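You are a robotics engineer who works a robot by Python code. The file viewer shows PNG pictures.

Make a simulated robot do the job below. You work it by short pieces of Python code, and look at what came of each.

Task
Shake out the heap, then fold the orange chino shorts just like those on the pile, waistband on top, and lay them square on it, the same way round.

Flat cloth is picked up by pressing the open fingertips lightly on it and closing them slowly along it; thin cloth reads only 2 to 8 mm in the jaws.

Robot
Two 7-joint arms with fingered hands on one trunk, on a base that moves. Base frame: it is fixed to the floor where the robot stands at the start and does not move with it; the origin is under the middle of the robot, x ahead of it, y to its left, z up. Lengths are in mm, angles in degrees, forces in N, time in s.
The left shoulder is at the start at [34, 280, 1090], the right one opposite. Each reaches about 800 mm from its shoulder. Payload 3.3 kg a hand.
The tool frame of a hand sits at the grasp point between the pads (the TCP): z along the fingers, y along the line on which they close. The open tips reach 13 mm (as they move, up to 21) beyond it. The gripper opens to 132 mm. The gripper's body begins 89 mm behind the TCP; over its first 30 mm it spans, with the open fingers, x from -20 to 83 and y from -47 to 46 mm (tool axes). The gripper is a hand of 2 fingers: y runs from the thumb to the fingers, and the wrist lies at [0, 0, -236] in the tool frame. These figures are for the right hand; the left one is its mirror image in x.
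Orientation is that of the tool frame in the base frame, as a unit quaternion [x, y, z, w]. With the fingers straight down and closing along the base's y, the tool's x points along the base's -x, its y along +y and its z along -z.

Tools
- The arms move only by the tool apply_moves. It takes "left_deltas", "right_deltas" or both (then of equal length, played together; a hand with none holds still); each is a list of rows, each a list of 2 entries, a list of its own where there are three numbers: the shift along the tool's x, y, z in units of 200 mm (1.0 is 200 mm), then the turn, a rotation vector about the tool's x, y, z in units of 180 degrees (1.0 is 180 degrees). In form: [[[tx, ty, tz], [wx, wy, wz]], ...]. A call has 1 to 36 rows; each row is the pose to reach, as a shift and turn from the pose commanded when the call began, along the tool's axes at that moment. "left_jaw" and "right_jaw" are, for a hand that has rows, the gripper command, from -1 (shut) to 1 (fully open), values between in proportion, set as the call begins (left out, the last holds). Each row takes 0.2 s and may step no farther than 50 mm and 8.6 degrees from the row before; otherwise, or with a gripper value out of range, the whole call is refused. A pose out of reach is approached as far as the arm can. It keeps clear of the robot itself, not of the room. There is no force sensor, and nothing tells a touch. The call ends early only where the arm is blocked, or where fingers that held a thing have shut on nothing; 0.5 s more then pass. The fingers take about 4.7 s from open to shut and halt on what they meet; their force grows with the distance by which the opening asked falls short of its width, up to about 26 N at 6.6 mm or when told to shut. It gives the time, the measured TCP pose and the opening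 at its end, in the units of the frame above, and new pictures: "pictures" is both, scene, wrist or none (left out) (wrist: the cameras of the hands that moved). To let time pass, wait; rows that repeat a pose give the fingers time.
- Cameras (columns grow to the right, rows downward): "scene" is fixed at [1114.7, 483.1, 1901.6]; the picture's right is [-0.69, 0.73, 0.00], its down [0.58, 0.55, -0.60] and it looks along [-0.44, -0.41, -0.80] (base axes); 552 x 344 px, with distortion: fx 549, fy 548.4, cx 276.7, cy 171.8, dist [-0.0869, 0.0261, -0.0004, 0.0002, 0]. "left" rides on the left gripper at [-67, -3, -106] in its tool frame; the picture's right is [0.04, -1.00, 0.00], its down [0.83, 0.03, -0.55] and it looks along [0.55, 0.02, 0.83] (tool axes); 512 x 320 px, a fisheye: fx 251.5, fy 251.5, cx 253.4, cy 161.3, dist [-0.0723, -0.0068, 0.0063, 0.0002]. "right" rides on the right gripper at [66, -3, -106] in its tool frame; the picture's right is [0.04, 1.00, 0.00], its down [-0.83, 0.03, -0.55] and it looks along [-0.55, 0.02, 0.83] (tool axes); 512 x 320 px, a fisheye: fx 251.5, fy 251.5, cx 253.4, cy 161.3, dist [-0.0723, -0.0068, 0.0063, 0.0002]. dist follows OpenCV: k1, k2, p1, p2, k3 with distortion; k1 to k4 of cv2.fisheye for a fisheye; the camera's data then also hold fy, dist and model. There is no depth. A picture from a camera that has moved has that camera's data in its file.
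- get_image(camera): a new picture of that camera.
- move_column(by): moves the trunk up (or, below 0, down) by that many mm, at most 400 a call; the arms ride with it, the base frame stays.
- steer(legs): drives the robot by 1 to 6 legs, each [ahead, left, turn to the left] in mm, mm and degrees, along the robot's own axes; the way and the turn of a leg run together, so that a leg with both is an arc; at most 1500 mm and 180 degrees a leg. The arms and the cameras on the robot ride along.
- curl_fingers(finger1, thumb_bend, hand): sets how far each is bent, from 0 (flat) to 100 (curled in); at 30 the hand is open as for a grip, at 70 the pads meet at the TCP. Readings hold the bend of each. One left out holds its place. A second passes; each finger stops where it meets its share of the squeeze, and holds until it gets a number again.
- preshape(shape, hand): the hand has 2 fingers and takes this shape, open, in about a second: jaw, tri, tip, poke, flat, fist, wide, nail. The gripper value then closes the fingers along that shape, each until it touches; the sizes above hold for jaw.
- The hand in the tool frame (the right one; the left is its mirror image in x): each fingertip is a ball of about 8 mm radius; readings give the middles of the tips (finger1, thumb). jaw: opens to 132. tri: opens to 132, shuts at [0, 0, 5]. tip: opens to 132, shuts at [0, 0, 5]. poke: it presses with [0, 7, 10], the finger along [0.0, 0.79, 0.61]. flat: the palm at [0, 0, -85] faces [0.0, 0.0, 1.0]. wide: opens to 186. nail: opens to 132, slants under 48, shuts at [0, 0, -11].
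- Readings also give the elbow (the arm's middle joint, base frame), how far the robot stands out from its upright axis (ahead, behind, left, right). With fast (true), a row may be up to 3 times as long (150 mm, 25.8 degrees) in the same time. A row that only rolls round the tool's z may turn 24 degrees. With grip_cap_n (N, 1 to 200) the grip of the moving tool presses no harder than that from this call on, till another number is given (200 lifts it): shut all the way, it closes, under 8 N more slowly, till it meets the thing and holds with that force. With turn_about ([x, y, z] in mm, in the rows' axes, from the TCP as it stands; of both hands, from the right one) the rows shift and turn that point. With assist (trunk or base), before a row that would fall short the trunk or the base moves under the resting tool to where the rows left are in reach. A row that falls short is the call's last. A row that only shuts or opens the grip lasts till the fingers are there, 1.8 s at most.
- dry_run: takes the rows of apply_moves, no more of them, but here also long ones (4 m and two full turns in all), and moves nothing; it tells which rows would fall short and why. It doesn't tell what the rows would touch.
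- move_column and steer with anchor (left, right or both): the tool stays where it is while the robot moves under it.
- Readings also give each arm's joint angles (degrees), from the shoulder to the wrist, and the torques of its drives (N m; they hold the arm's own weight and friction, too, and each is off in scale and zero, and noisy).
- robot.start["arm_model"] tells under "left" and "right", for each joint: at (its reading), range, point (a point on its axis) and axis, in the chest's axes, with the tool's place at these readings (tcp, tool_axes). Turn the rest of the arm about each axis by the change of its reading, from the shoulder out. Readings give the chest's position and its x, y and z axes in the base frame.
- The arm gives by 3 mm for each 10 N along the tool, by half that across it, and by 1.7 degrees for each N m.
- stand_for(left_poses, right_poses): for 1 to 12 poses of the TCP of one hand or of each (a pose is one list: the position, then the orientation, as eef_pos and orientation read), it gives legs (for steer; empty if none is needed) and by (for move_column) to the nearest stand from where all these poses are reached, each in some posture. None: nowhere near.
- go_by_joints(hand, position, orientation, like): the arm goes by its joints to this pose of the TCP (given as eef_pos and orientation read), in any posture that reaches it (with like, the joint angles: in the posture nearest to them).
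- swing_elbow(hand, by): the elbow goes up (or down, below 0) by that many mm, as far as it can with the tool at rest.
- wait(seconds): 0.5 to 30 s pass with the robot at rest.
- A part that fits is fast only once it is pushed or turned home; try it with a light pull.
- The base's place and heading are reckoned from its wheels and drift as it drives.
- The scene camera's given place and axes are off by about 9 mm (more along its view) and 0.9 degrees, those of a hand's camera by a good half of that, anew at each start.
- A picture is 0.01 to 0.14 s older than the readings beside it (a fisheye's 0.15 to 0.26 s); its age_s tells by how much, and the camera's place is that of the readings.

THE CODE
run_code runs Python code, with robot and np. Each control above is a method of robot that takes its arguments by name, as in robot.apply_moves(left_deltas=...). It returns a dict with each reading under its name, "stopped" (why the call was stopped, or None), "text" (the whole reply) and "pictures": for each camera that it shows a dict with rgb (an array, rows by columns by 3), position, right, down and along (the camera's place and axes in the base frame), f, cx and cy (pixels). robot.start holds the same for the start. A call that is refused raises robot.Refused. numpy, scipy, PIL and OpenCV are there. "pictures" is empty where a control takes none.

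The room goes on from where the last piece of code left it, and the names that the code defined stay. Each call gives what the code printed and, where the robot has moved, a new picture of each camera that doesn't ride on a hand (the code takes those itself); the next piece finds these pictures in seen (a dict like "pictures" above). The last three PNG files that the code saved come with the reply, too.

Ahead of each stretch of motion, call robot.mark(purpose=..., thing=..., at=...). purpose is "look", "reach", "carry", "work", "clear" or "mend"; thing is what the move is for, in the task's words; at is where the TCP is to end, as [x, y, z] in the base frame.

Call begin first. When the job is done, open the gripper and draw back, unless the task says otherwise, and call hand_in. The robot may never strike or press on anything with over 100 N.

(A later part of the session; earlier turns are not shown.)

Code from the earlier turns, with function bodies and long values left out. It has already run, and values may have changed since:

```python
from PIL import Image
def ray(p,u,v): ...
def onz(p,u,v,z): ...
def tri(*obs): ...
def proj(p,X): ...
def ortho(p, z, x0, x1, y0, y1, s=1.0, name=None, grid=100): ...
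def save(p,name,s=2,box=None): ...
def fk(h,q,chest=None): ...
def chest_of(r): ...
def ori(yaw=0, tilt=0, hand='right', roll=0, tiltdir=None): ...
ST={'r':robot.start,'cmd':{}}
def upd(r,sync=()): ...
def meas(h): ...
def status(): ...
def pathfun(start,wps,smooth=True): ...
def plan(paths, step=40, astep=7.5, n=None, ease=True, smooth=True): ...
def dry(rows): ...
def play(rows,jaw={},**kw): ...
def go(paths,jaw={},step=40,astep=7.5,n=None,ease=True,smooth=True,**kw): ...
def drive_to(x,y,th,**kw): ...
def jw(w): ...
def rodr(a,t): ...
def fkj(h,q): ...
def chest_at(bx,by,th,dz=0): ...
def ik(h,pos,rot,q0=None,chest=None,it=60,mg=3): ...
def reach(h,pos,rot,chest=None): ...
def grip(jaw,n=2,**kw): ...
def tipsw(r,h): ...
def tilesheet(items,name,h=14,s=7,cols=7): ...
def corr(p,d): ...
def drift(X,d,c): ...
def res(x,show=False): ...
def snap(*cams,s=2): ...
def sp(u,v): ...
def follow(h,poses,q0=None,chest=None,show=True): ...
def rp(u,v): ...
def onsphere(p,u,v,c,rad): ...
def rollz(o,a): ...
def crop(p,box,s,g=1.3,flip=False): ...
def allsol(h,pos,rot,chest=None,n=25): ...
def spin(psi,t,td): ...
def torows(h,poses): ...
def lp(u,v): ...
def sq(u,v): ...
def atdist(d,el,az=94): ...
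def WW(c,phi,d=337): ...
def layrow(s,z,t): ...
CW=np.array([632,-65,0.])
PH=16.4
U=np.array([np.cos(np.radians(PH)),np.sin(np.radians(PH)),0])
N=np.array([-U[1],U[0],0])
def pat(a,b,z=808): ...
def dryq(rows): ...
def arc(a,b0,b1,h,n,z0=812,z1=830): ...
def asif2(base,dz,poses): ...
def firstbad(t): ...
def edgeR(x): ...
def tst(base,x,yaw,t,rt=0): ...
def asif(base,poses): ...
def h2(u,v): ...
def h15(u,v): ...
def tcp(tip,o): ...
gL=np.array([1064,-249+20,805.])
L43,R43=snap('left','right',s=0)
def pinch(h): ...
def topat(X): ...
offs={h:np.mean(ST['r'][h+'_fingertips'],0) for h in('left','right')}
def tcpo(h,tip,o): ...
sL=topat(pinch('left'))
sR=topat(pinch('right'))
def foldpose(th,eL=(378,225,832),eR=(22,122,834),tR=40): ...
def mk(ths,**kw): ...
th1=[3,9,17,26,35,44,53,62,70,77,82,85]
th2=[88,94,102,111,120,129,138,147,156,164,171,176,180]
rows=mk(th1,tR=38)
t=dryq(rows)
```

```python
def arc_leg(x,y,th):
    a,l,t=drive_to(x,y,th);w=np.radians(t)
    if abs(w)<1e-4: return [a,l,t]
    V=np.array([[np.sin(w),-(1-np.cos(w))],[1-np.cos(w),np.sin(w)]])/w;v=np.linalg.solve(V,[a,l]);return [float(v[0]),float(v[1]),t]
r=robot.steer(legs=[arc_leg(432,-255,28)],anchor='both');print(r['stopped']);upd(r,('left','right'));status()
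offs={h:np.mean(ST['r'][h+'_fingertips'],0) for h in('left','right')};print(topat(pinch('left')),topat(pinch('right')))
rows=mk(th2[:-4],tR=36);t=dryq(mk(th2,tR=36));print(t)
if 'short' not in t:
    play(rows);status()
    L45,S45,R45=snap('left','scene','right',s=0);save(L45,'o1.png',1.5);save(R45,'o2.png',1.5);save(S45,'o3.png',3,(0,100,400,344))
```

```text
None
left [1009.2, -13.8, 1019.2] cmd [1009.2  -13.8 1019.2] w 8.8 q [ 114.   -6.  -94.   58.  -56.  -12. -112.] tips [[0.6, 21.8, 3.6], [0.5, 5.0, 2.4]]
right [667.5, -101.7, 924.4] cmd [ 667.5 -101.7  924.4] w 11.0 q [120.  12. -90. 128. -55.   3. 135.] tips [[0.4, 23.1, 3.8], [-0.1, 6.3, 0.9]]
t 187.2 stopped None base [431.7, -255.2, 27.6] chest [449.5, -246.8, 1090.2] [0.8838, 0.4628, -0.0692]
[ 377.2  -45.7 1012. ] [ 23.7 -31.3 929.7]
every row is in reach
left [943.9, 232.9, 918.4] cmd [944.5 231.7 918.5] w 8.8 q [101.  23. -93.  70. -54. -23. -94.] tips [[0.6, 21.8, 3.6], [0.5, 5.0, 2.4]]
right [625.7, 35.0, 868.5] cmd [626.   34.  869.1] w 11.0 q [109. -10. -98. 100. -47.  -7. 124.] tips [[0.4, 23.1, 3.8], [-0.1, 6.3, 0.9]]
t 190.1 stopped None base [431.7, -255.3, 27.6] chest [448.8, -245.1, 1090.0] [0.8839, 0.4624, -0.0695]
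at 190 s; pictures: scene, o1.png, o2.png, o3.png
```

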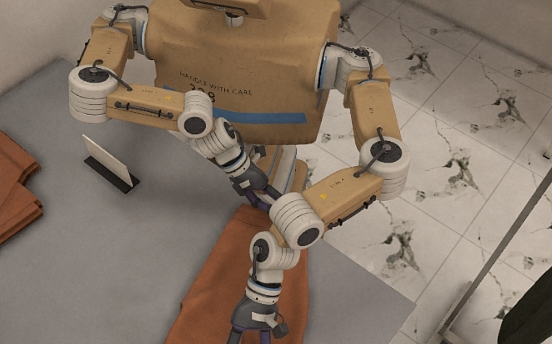

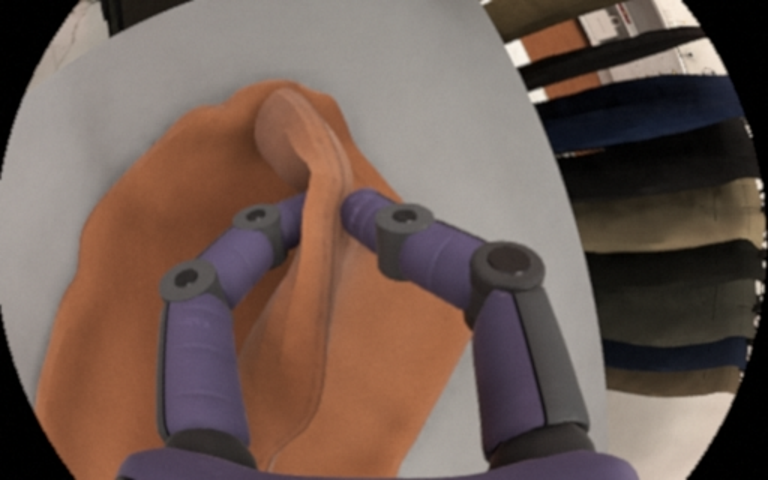

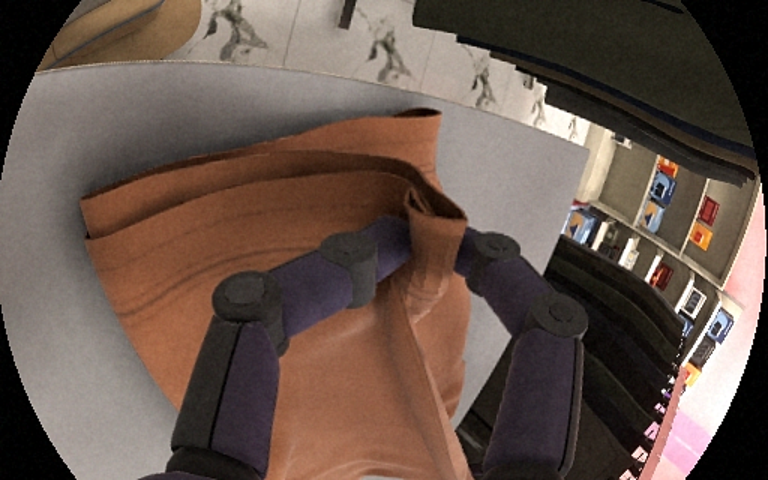

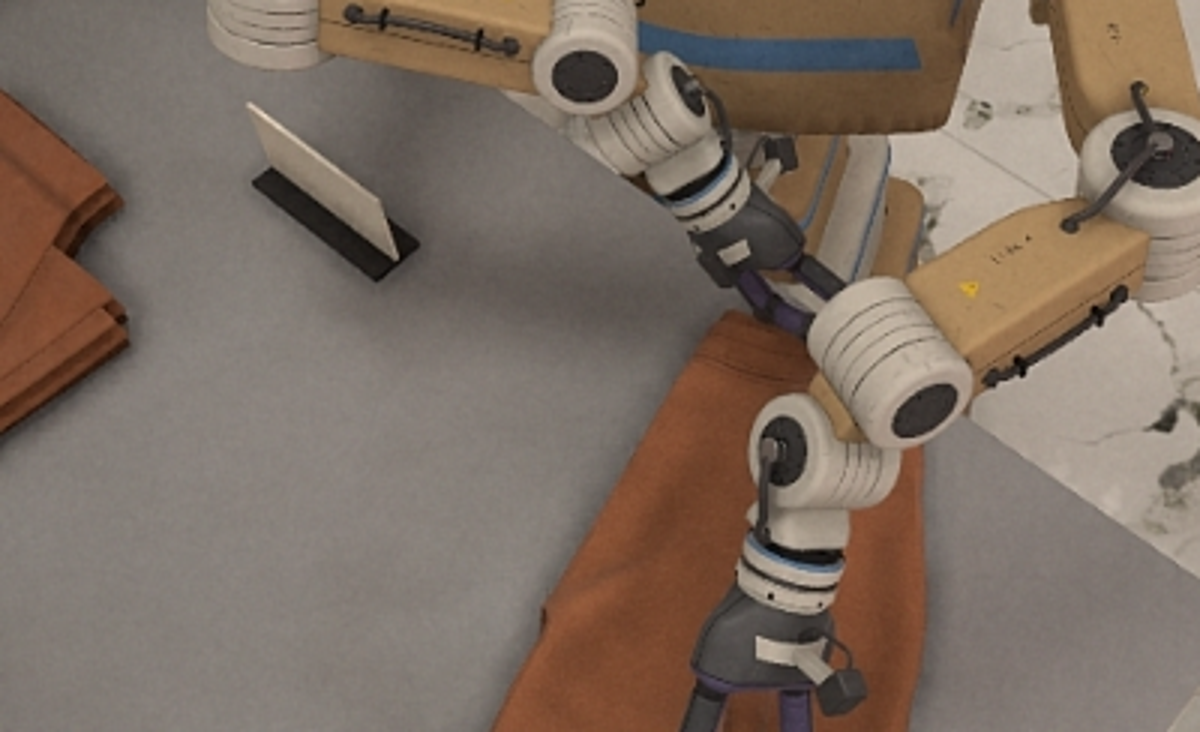

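```python
print('Wl',topat(onz(R45,*h15(440,113),810)),topat(onz(R45,*h15(437,160),810)),'fold',topat(onz(R45,*h15(82,202),808)),topat(onz(R45,*h15(86,238),825)))
for p in((36,400),(60,310),(80,250),(130,170),(190,112),(270,80),(335,100)): print(p,topat(onz(L45,*h15(*p),808)))
for p in((925,440),(927,560),(915,680)): print('S',topat(onz(S45,p[0]/3-.33,100+p[1]/3-.33,808)))
for p in((725,315),(640,430),(545,605),(497,725)): print('Sfold',topat(onz(S45,p[0]/3-.33,100+p[1]/3-.33,812)))
print(topat(pinch('left')),topat(pinch('right')))
```

```text
Wl [8.000e-01 1.824e+02 8.100e+02] [ 29.8 184.  810. ] fold [  4.1  -2.1 808. ] [ 12.1  -0.9 825. ]
(36, 400) [187.2 253.8 808. ]
(60, 310) [252.9 267.7 808. ]
(80, 250) [289.1 278.2 808. ]
(130, 170) [342.6 286.1 808. ]
(190, 112) [391.8 286.5 808. ]
(270, 80) [445.6 269.6 808. ]
(335, 100) [473.5 230.5 808. ]
S [ 31.6 187.5 808. ]
S [121.4 229.9 808. ]
S [208.  260.2 808. ]
Sfold [  2.4  -1.3 812. ]
Sfold [123.6  -9.1 812. ]
Sfold [277.6   2.1 812. ]
Sfold [367.5  19.4 812. ]
[377.6 205.1 908.3] [ 22.  111.  875.2]
at 190 s; pictures: none, as the robot has not moved
```

```python
oL1=rollz(ori(21,47,'left'),128);oL2=rollz(ori(22,47,'left'),125);oR1=ori(PH,36,tiltdir=PH+90)
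rows=plan({'left':[tcpo('left',pat(393,226,868),oL1),tcpo('left',pat(377,234,833),oL2)],'right':[tcpo('right',pat(32,124,853),oR1),tcpo('right',pat(21,131,832),oR1)]},step=18)
t=dryq(rows);print(t)
if 'short' not in t:
    play(rows);status()
    L46,S46,R46=snap('left','scene','right',s=0);save(L46,'o1.png',2);save(R46,'o2.png',2)
```

```text
every row is in reach
left [935.1, 262.5, 842.9] cmd [935.4 261.3 843.3] w 8.8 q [ 93.  26. -96.  68. -43. -25. -97.] tips [[0.6, 21.8, 3.6], [0.5, 5.0, 2.4]]
right [619.0, 54.9, 824.5] cmd [619.1  53.9 825.3] w 11.0 q [ 103.  -15. -103.   93.  -43.  -10.  118.] tips [[0.4, 23.1, 3.8], [-0.1, 6.3, 0.9]]
t 192.4 stopped None base [431.7, -255.3, 27.6] chest [448.8, -244.7, 1090.0] [0.884, 0.4624, -0.0697]
at 192 s; pictures: scene, o1.png, o2.png
```

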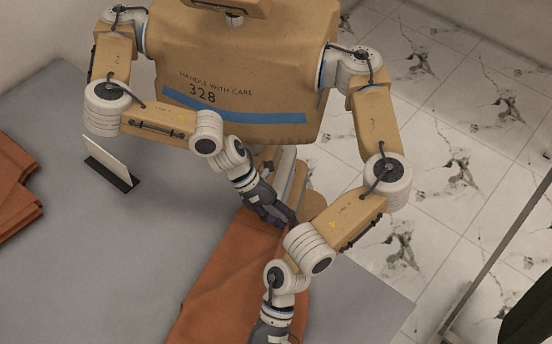

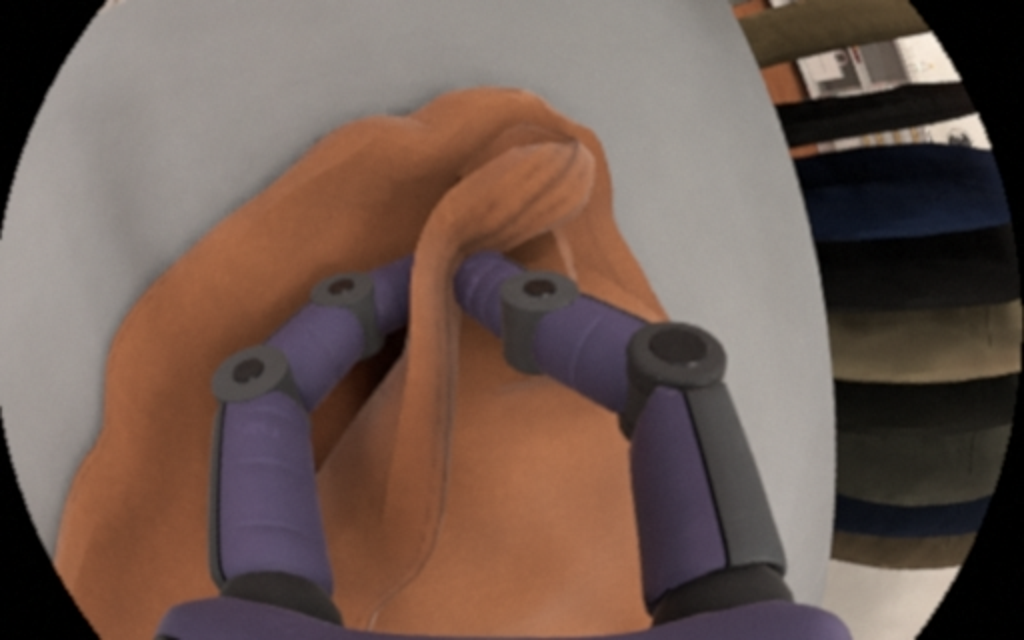

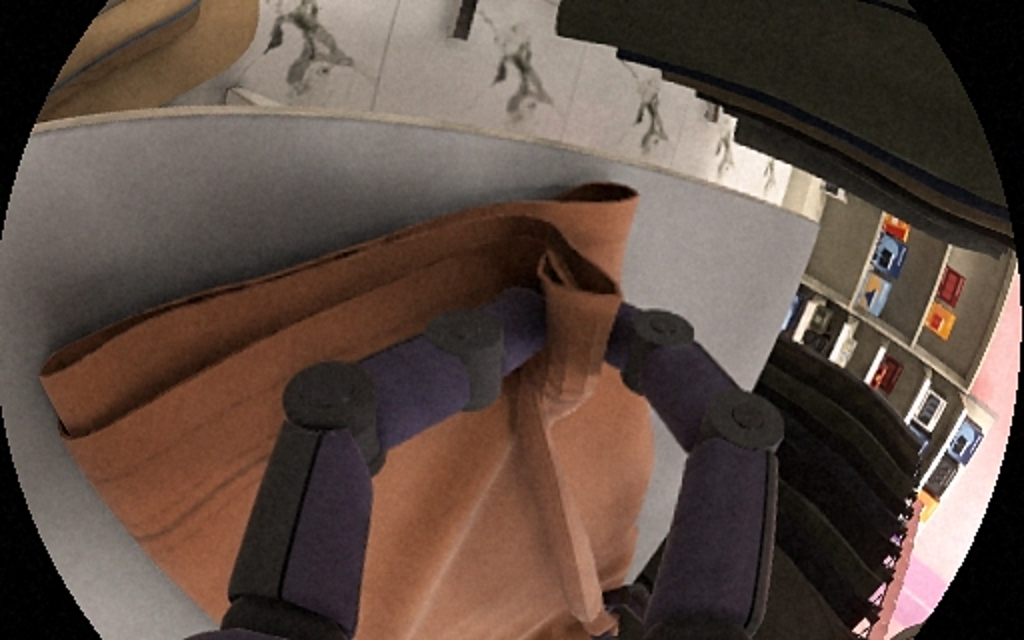

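```python
robot.mark(purpose='clear',thing='side seam of the half-folded shorts',at=list(map(float,pat(250,260,1010))))
pl,ol=ST['cmd']['left'];pr,orr=ST['cmd']['right']
go({'left':[(pl+[0,0,6]+10*N,ol)],'right':[(pr+[0,0,16]+8*N,orr)]},{'left':jw(50),'right':jw(50)},n=7)
pl,ol=ST['cmd']['left'];pr,orr=ST['cmd']['right']
rows=plan({'left':[(pl+35*N+[0,0,25]-10*U,ol),(pat(300,275,940),rollz(ori(22,35,'left'),110)),(pat(255,255,1000),ori(-73.6,12,'left',tiltdir=PH))],
           'right':[(pr+[0,0,55]+4*N,orr),(pat(130,70,960),ori(45,32,tiltdir=90)),(pat(235,10,1000),ori(85,22,tiltdir=85))]},step=40)
t=dryq(rows);print(t,len(rows['left']))
if 'short' not in t:
    play(rows,{'left':jw(70),'right':jw(70)});status()
    L47,S47,R47=snap('left','scene','right',s=0)
    Image.fromarray(np.hstack([ortho(p,815,530,1180,-130,400,1.3,grid=50) for p in(L47,R47)])).save('o1.png');save(L47,'o2.png',2);save(R47,'o3.png',2)
```

```text
every row is in reach 13
left [805.8, 253.8, 1000.6] cmd [ 804.6  251.6 1000. ] w 69.4 q [ 126.    4. -137.   32.  -83.   51.  -78.] tips [[-0.3, 42.9, 5.4], [-0.1, -44.0, 5.3]]
right [853.7, 11.9, 1000.1] cmd [ 854.6   10.9 1000. ] w 70.0 q [ 132.  -10. -116.   58.  -54.   42.   26.] tips [[-0.6, 43.2, 5.2], [0.7, -44.4, 4.6]]
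t 198.5 stopped None base [431.7, -255.3, 27.6] chest [449.1, -245.2, 1090.3] [0.884, 0.4624, -0.0696]
at 198 s; pictures: scene, o1.png, o2.png, o3.png
```

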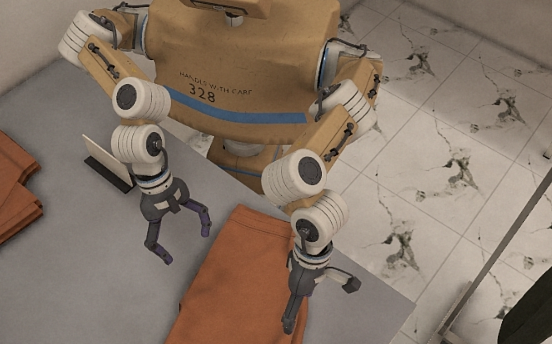

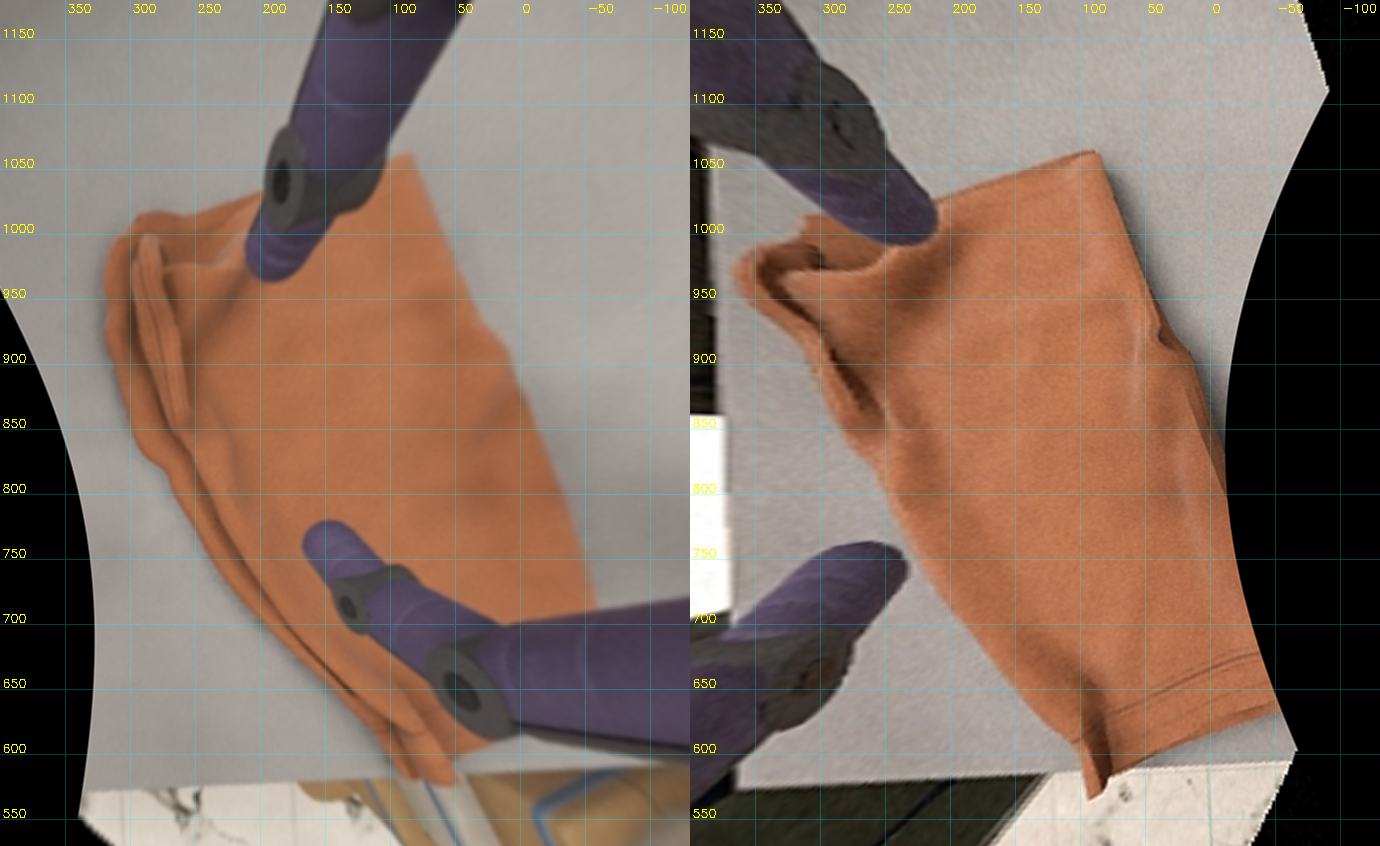

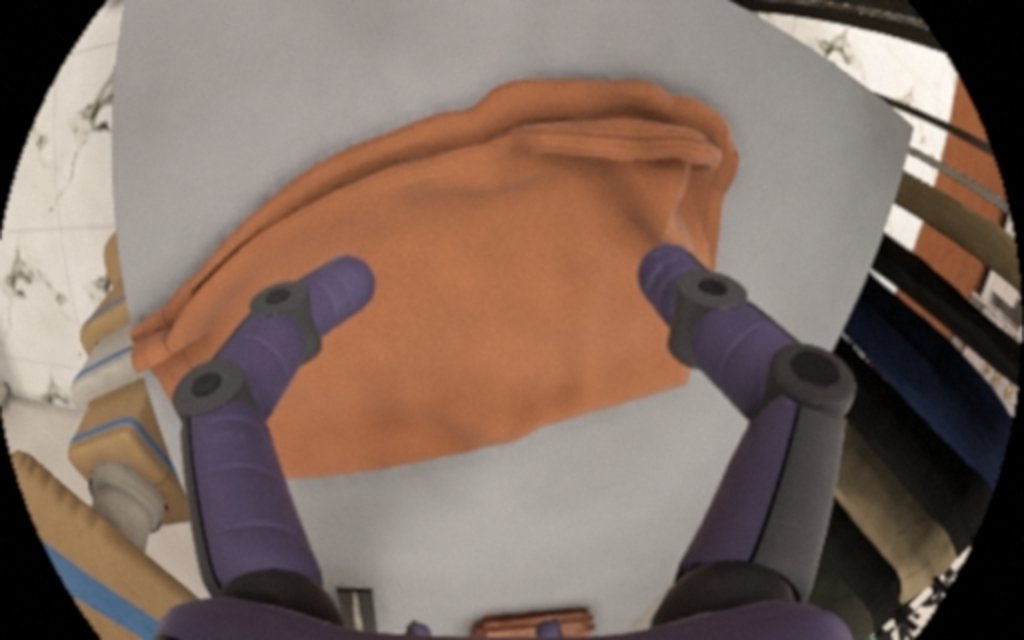

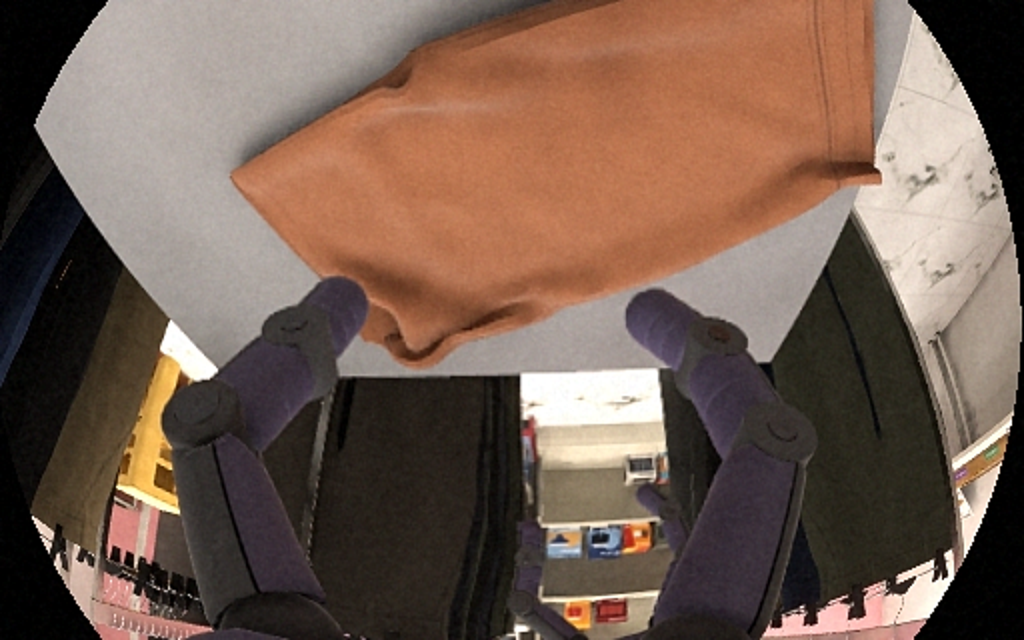

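```python
L48,S48,R48=snap('left','scene','right',s=0)
for nm,a,b in(('hem corner',(720,157),(388,345)),('hem top',(690,140),(420,365)),('curl start',(520,138),(545,303)),('W corner',(133,368),(880,182)),('inner hem',(688,382),(231,174))):
    X,e=tri((L47,*h2(*a)),(R47,*h2(*b)));print(nm,topat(X),e)
Image.fromarray(np.vstack([crop(L48,(230,30,390,130),8,1.1),crop(R48,(150,110,310,200),8,1.1)])).save('o1.png')
Image.fromarray(np.hstack([crop(L48,(50,130,130,210),8,1.1),crop(R48,(385,50,465,130),8,1.1)])).save('o2.png')
```

```text
hem corner [434.6 240.4 835. ] [1.4, 1.4]
hem top [402.6 254.7 851.2] [2.1, 2.1]
curl start [294.5 251.2 813.3] [8.5, 8.5]
W corner [  2.3 144.4 840.8] [0.9, 0.9]
inner hem [455.5  24.6 815.6] [0.5, 0.5]
at 198 s; pictures: o1.png, o2.png
```

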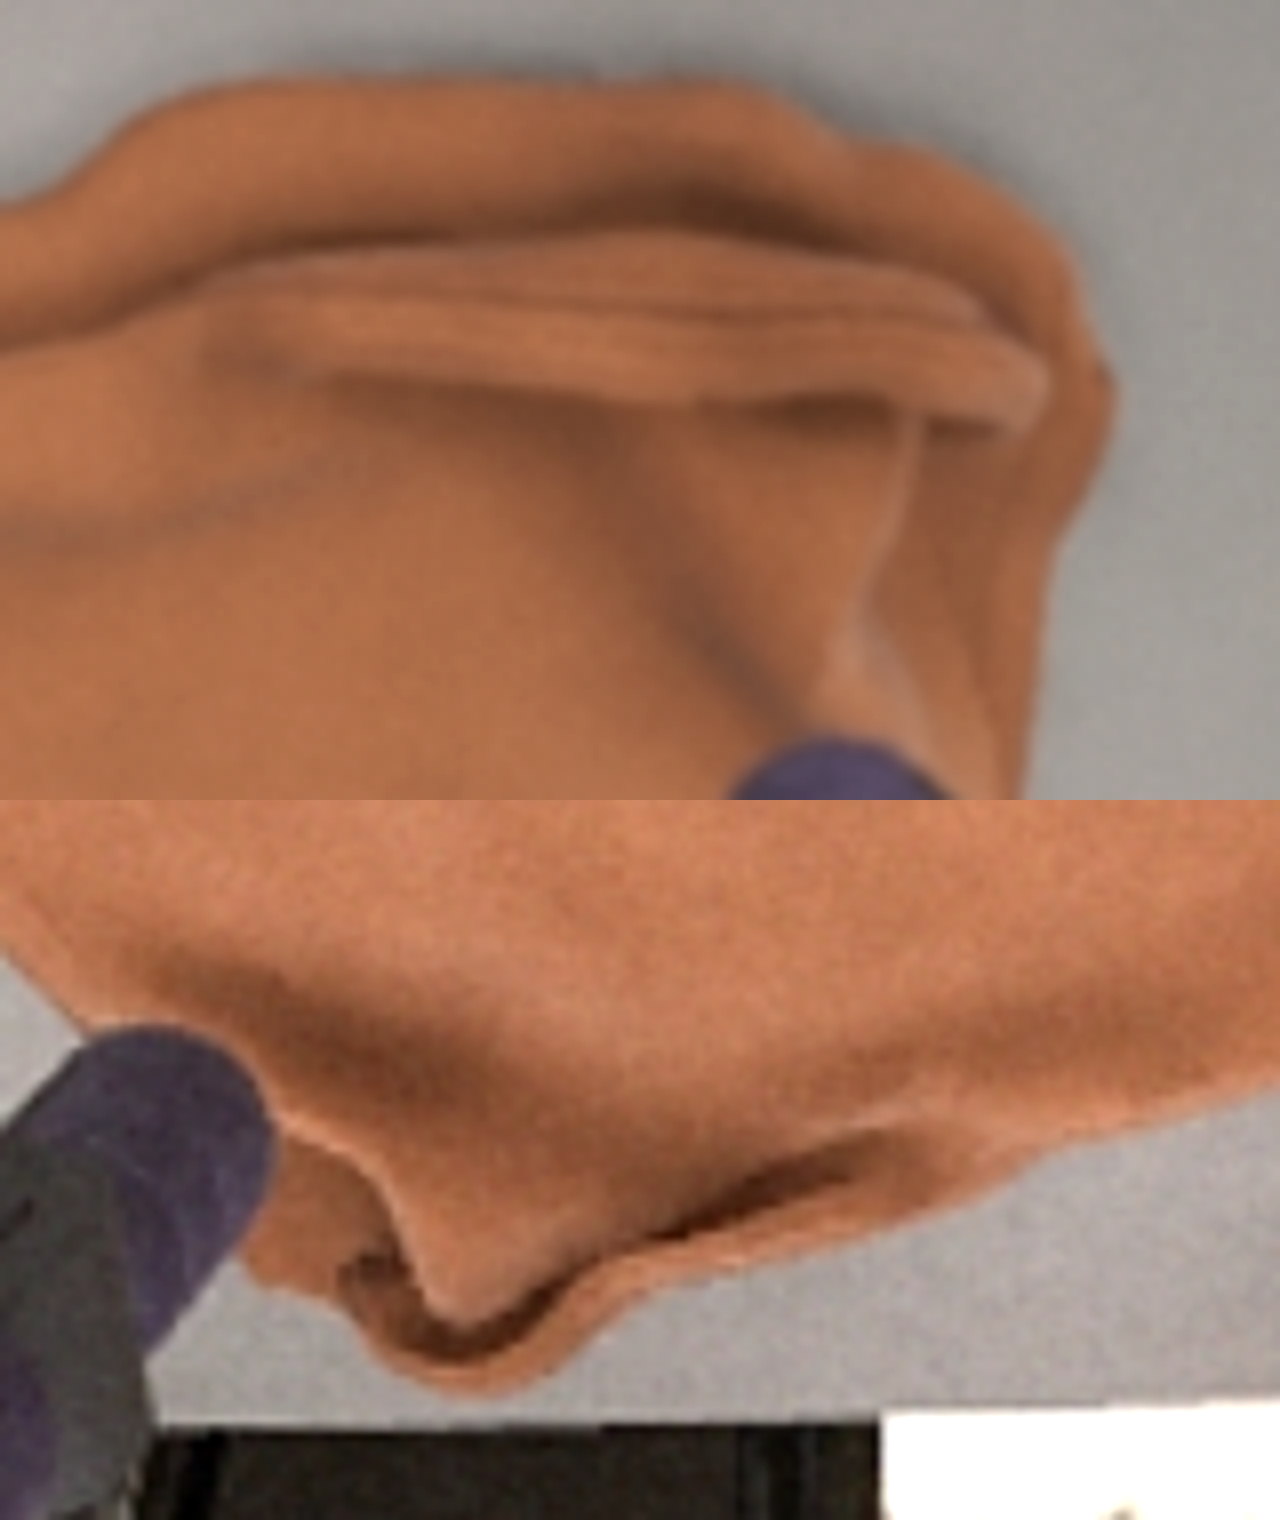

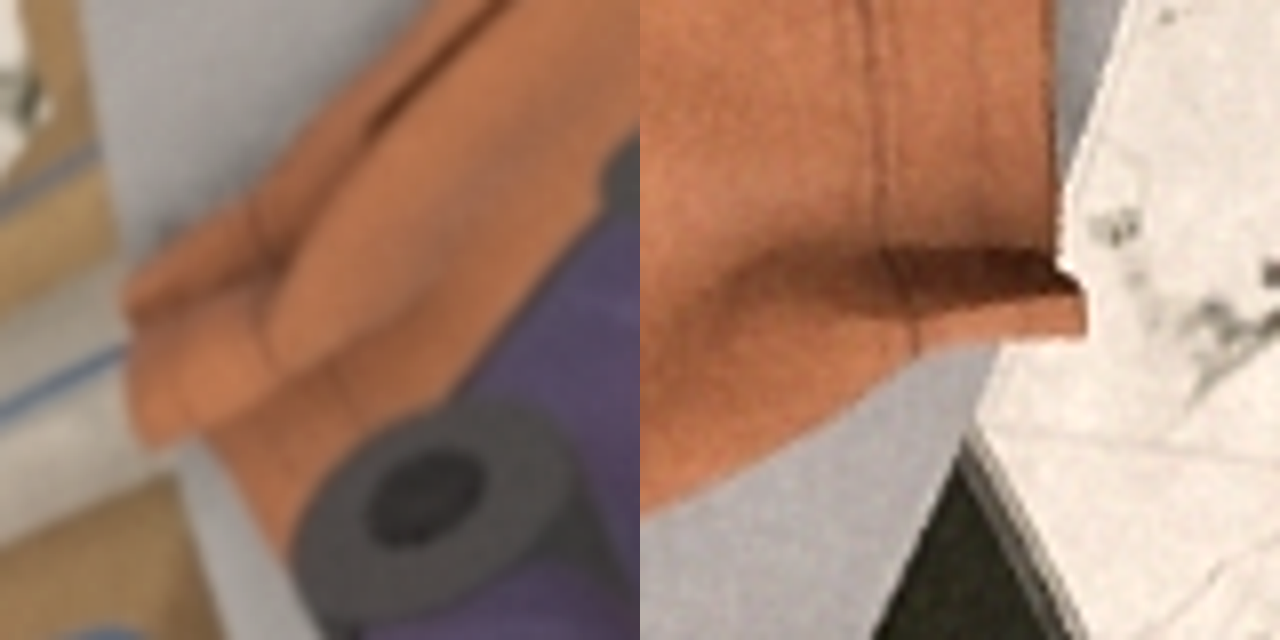

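```python
def tcp(tip,o): return (np.array(tip,float)-o.apply([0,0,5]),o)
for tl in(52,58,62):
    oS=rollz(ori(28,tl,'left'),179.9)
    w=[tcp(pat(300,205,900),rollz(ori(20,40,'left'),150)),tcp(pat(335,195,828),oS),tcp(pat(365,217,822),oS),tcp(pat(420,258,821),oS),tcp(pat(462,290,820),oS),tcp(pat(460,292,865),oS)]
    rows=plan({'left':w},step=26);print(tl,dryq(rows),len(rows['left']));follow('left',rows['left'])
```

```text
52 every row is in reach 22
left end q [  95.    6. -125.   23.  -28.    5. -142.] maxerr 1.4 elbow y 131.0 231.0
58 every row is in reach 22
left end q [  98.   11. -133.   41.  -19.   -7. -132.] maxerr 0.1 elbow y 143.0 233.0
62 every row is in reach 23
left end q [  99.   13. -137.   46.  -14.  -13. -129.] maxerr 0.1 elbow y 142.0 232.0
at 198 s; pictures: scene
```

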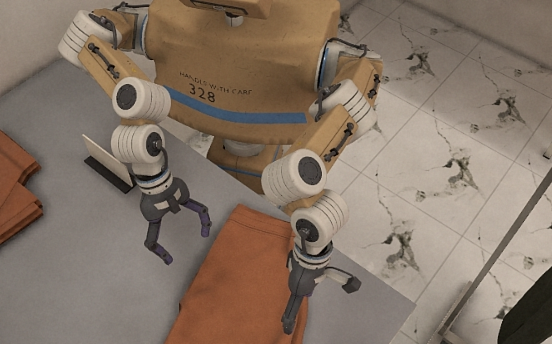

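```python
oS=rollz(ori(28,58,'left'),179.9)
w=[tcp(pat(300,205,900),rollz(ori(20,40,'left'),150)),tcp(pat(335,195,828),oS),tcp(pat(365,217,822),oS),tcp(pat(420,258,821),oS),tcp(pat(465,292,820),oS),tcp(pat(460,292,875),oS)]
robot.mark(purpose='work',thing='smooth the hem corner of the half-folded shorts',at=list(map(float,pat(465,292,820))))
go({'left':w},{'left':jw(24)},step=26);status()
L49,S49,R49=snap('left','scene','right',s=0)
save(L49,'o2.png',2);save(R49,'o3.png',2)
```

```text
left [987.1, 344.1, 877.9] cmd [987.1 343.  877.6] w 25.6 q [  99.   15. -125.   44.  -23.  -10. -139.] tips [[-0.3, 19.5, 4.3], [-0.2, -21.9, 4.7]]
right [853.7, 12.1, 1000.1] cmd [ 854.6   10.9 1000. ] w 70.0 q [ 132.  -10. -116.   58.  -54.   42.   26.] tips [[-0.6, 43.2, 5.2], [0.7, -44.4, 4.6]]
t 204.2 stopped None base [431.7, -255.3, 27.6] chest [449.3, -244.8, 1089.8] [0.8839, 0.4624, -0.0701]
at 204 s; pictures: scene, o2.png, o3.png
```

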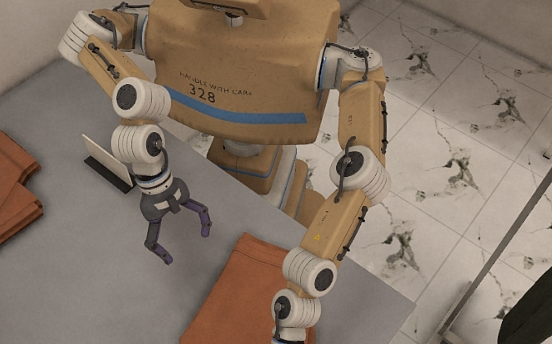

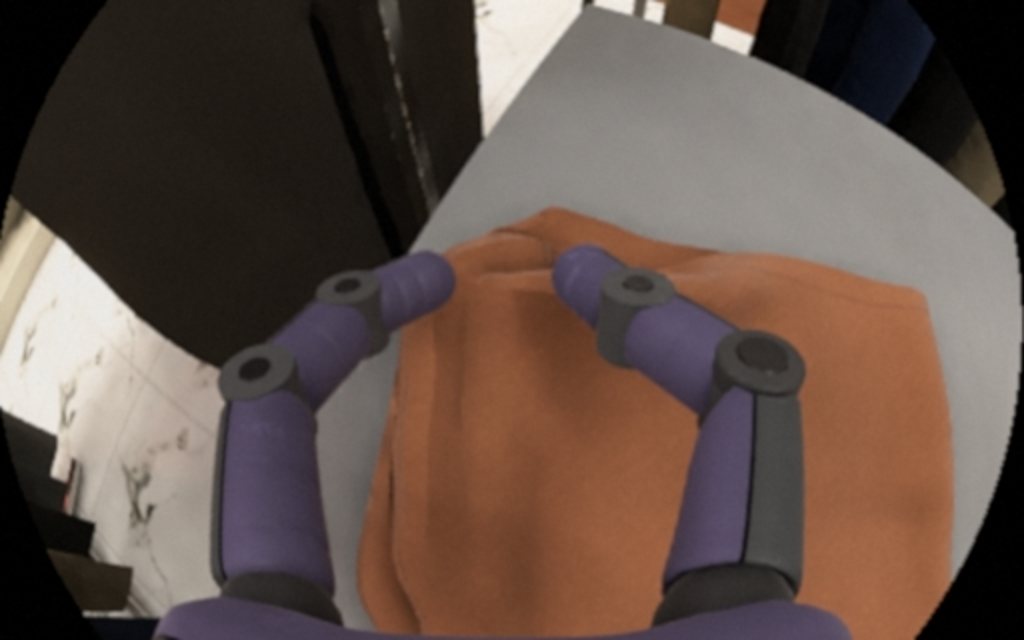

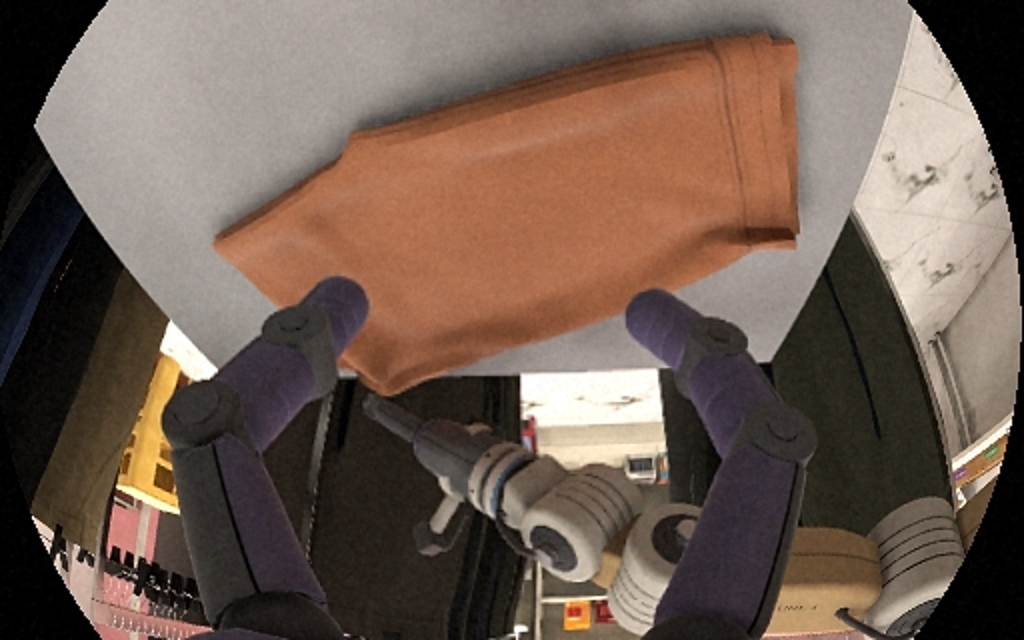

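```python
Image.fromarray(np.hstack([ortho(p,815,560,1180,-80,450,1.3,grid=50) for p in(S49,R49)])).save('o1.png');ortho(L49,815,800,1180,50,450,2,'o2.png',grid=50)
print('inner hem',tri((L49,*h2(921,292)),(R49,*h2(215,241))))
print('wb fold',tri((S49,245.5,232.5),(R49,*h2(794,41))))
```

```text
inner hem (array([1119.2,  158.2,  812.6]), [1.8, 1.8])
wb fold (array([683.5,  -4. , 811.4]), [1.2, 1.2])
at 204 s; pictures: o1.png, o2.png
```

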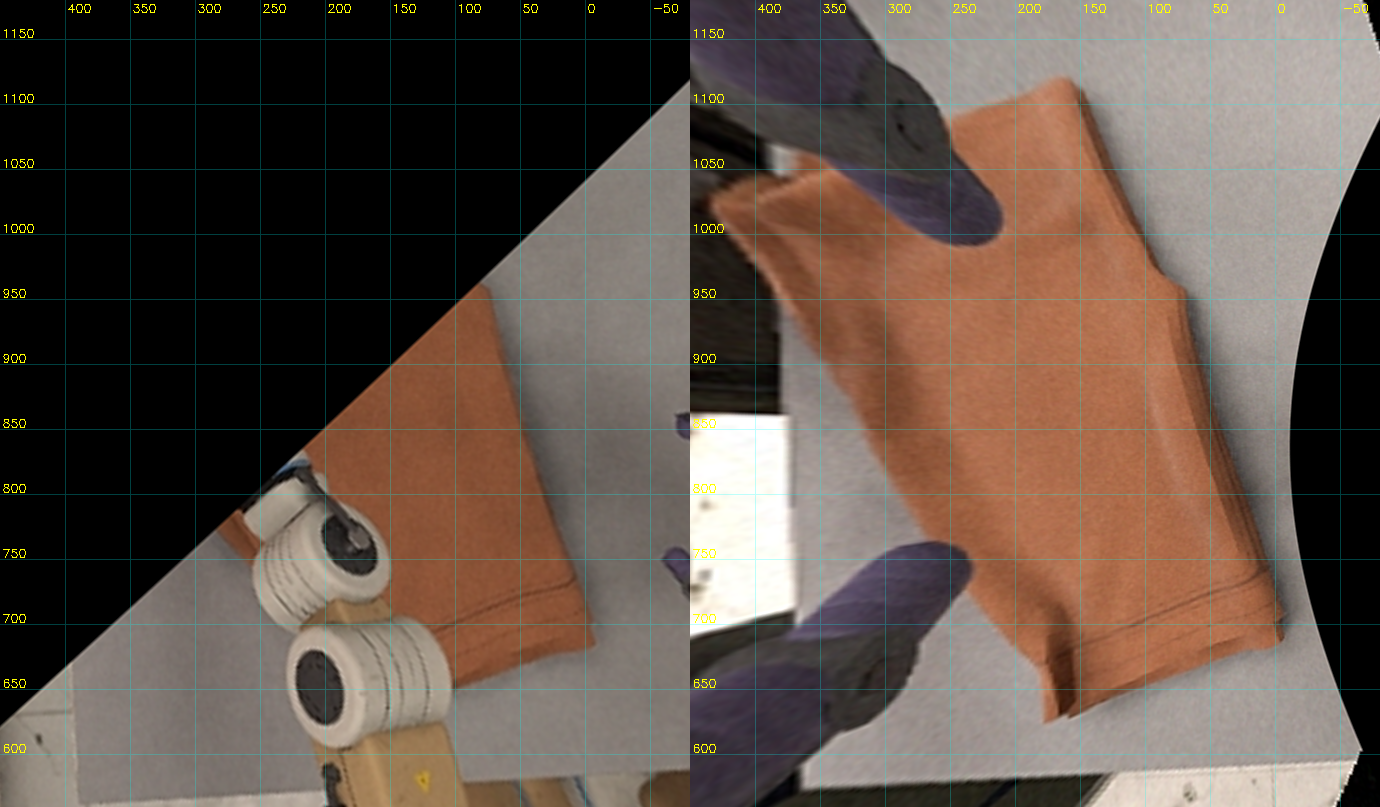

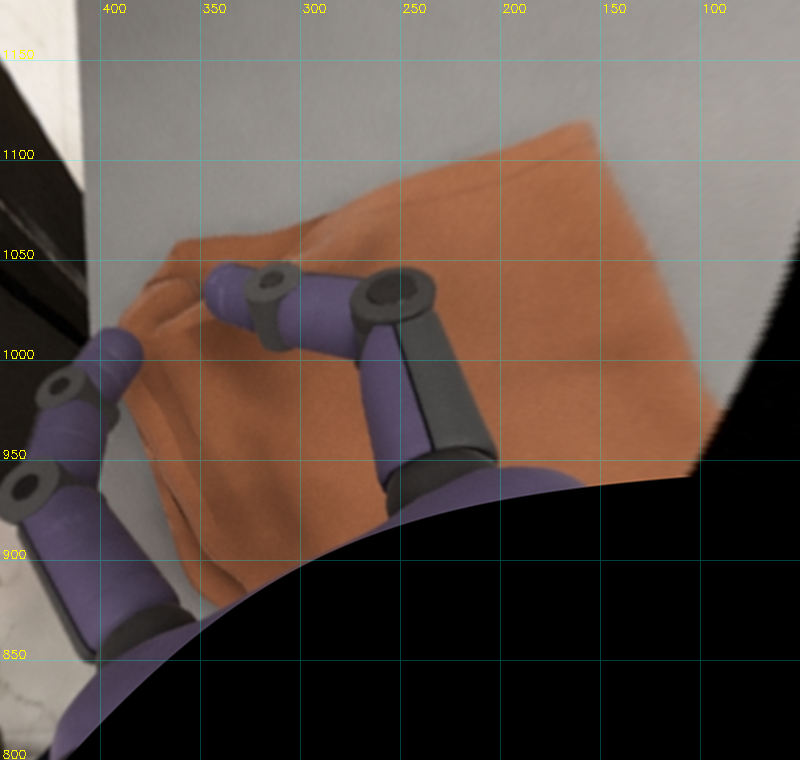

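```python
CW=np.array([684,-4,0.]);PH=16.8
U=np.array([np.cos(np.radians(PH)),np.sin(np.radians(PH)),0]);N=np.array([-U[1],U[0],0])
gR=pat(268,32,812);gL=pat(268,245,812);print(gR,gL)
def P7(p): return list(map(float,p[0]))+list(map(float,p[1].as_quat()))
for dl,tl,dr,tr in((0,0,0,35),(12,15,8,35),(20,20,12,38)):
    oL_=ori(PH-90-dl,tl,'left',tiltdir=PH+90-dl);oR_=ori(PH+90-dr,tr)
    print(dl,tl,dr,tr,robot.stand_for(left_poses=[P7(tcp(gL,oL_))],right_poses=[P7(tcp(gR,oR_))])['text'].replace('\n',' '))
    for base in((431.7,-255.3,27.6),(470,-245,27),(485,-245,27),(485,-245,22),(490,-250,32)):
        ch=chest_at(*base);a=reach('left',*tcp(gL,oL_),ch);b=reach('right',*tcp(gR,oR_),ch)
        print('   ',base,round(a[1]),round(a[0][3]),round(b[1]),round(b[0][3]))
```

```text
[931.31260784 104.0947455  812.        ] [869.74883509 308.00379848 812.        ]
0 0 0 35 legs: None by: None
    (431.7, -255.3, 27.6) 77 28 34 8
    (470, -245, 27) 39 12 8 21
    (485, -245, 27) 32 42 3 26
    (485, -245, 22) 19 17 26 35
    (490, -250, 32) 57 22 0 27
12 15 8 35 legs: None by: None
    (431.7, -255.3, 27.6) 57 37 24 8
    (470, -245, 27) 28 29 0 27
    (485, -245, 27) 19 14 0 26
    (485, -245, 22) 0 29 28 41
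    (490, -250, 32) 32 39 0 41
20 20 12 38 legs: None by: None
    (431.7, -255.3, 27.6) 13 22 7 16
    (470, -245, 27) 0 20 0 25
    (485, -245, 27) 0 21 0 35
    (485, -245, 22) 0 52 9 36
    (490, -250, 32) 0 21 0 51
at 204 s; pictures: scene
```

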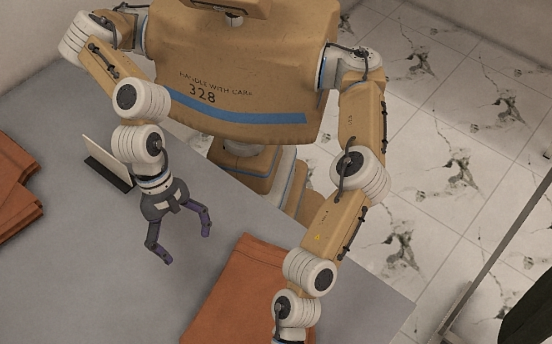

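```python
oLg=ori(PH-90-20,21,'left',tiltdir=PH+90-20);oRg=ori(PH+90-12,38)
B1=(472,-245,26.5)
hovL=tcp(gL+[0,0,75]-15*N,oLg);hovR=tcp(gR+[0,0,75]-15*N,oRg)
pre=asif(B1,[hovL,hovR])
rows=plan({'left':[([900,318,915],rollz(ori(28,40,'left'),160)),pre[0]],'right':[([875,45,950],ori(90,30)),pre[1]]},step=35)
t=dryq({'left':rows['left']+asif(B1,[tcp(gL,oLg)]),'right':rows['right']+asif(B1,[tcp(gR,oRg)])});print(t,len(rows['left']))
if 'short' not in t:
    robot.mark(purpose='reach',thing='both edges of the half-folded shorts, at the cross fold',at=list(map(float,gR)))
    play(rows,{'left':jw(72),'right':jw(72)})
    r=robot.steer(legs=[arc_leg(*B1)]);print(r['stopped']);upd(r,('left','right'));status()
    L50,S50,R50=snap('left','scene','right',s=0)
    save(L50,'o2.png',2);save(R50,'o3.png',2);Image.fromarray(np.hstack([ortho(p,815,560,1180,-80,450,1.1,grid=50) for p in(S50,L50,R50)])).save('o1.png')
```

```text
left hand would fall short: row 12, 13 (row 12: joint 3 at its end (1 is at the shoulder); short by 6.0 mm and 4.0 degrees; another posture of the arm 12
at 204 s; pictures: scene
```

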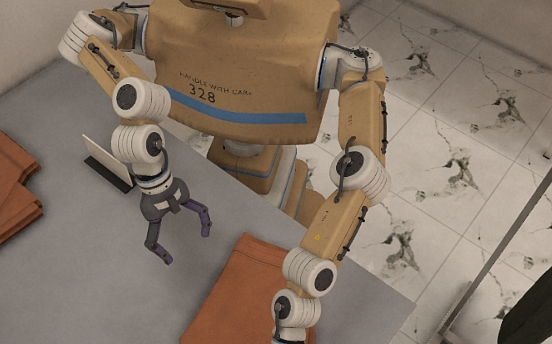

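```python
def trial(B,dl,tl,dr=12,tr=38):
    oLg=ori(PH-90-dl,tl,'left',tiltdir=PH+90-dl);oRg=ori(PH+90-dr,tr)
    pre=asif(B,[tcp(gL+[0,0,70]-15*N-10*U,oLg),tcp(gR+[0,0,70]-15*N,oRg)])
    rows=plan({'left':[([900,318,915],rollz(ori(28,40,'left'),160)),pre[0]],'right':[([875,45,950],ori(90,30)),pre[1]]},step=35)
    t=robot.dry_run(left_deltas=torows('left',rows['left']+asif(B,[tcp(gL,oLg)])),right_deltas=torows('right',rows['right']+asif(B,[tcp(gR,oRg)])))['text']
    return rows,oLg,oRg,' / '.join(l[:100] for l in t.split('\n') if 'fingertips' not in l)
for B in((472,-245,26.5),(478,-243,24.5)):
    for dl,tl in((15,35),(20,30),(20,40),(25,30),(30,30)):
        print(B,dl,tl,trial(B,dl,tl)[3])
```

```text
(472, -245, 26.5) 15 35 left hand would fall short: row 13 (row 13: joint 3 at its end (1 is at the shoulder); short by 36.0
(472, -245, 26.5) 20 30 every row is in reach
(472, -245, 26.5) 20 40 every row is in reach
(472, -245, 26.5) 25 30 every row is in reach
(472, -245, 26.5) 30 30 every row is in reach
(478, -243, 24.5) 15 35 right hand would fall short: row 14 (row 14: the arm would meet the robot's body; short by 10.0 mm a
(478, -243, 24.5) 20 30 right hand would fall short: row 13 (row 13: the arm would meet the robot's body; short by 10.0 mm a
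(478, -243, 24.5) 20 40 right hand would fall short: row 13 (row 13: the arm would meet the robot's body; short by 10.0 mm a
(478, -243, 24.5) 25 30 right hand would fall short: row 12 (row 12: the arm would meet the robot's body; short by 10.0 mm a
(478, -243, 24.5) 30 30 right hand would fall short: row 12 (row 12: the arm would meet the robot's body; short by 10.0 mm a
at 204 s; pictures: scene
```

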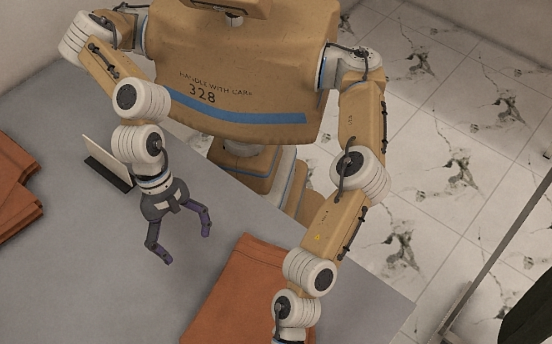

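```python
B1=(474,-246,27.5)
rows,oLg,oRg,t=trial(B1,22,32);print(t)
if 'short' not in t:
    robot.mark(purpose='reach',thing='both edges of the half-folded shorts, at the cross fold',at=list(map(float,gR)))
    play(rows,{'left':jw(72),'right':jw(72)})
    r=robot.steer(legs=[arc_leg(*B1)]);print(r['stopped']);upd(r,('left','right'));status()
    L50,S50,R50=snap('left','scene','right',s=0)
    save(L50,'o2.png',2);save(R50,'o3.png',2);Image.fromarray(np.hstack([ortho(p,815,560,1180,-80,450,1.1,grid=50) for p in(S50,L50,R50)])).save('o1.png')
```

```text
every row is in reach
None
left [864.7, 289.7, 886.9] cmd [864.7 289.7 886.9] w 71.4 q [ 111.   -3. -126.   40.  -83.    7.  -84.] tips [[0.2, 44.2, 5.6], [0.2, -43.5, 5.3]]
right [935.2, 88.1, 885.8] cmd [935.2  88.1 885.8] w 71.6 q [ 108.   -7. -117.   52.  -32.   27.   13.] tips [[-0.2, 44.0, 4.4], [0.7, -44.4, 4.6]]
t 208.5 stopped None base [473.9, -245.7, 27.5] chest [492.4, -235.7, 1089.8] [0.8843, 0.4616, -0.0702]
at 208 s; pictures: scene, o2.png, o3.png, o1.png
```

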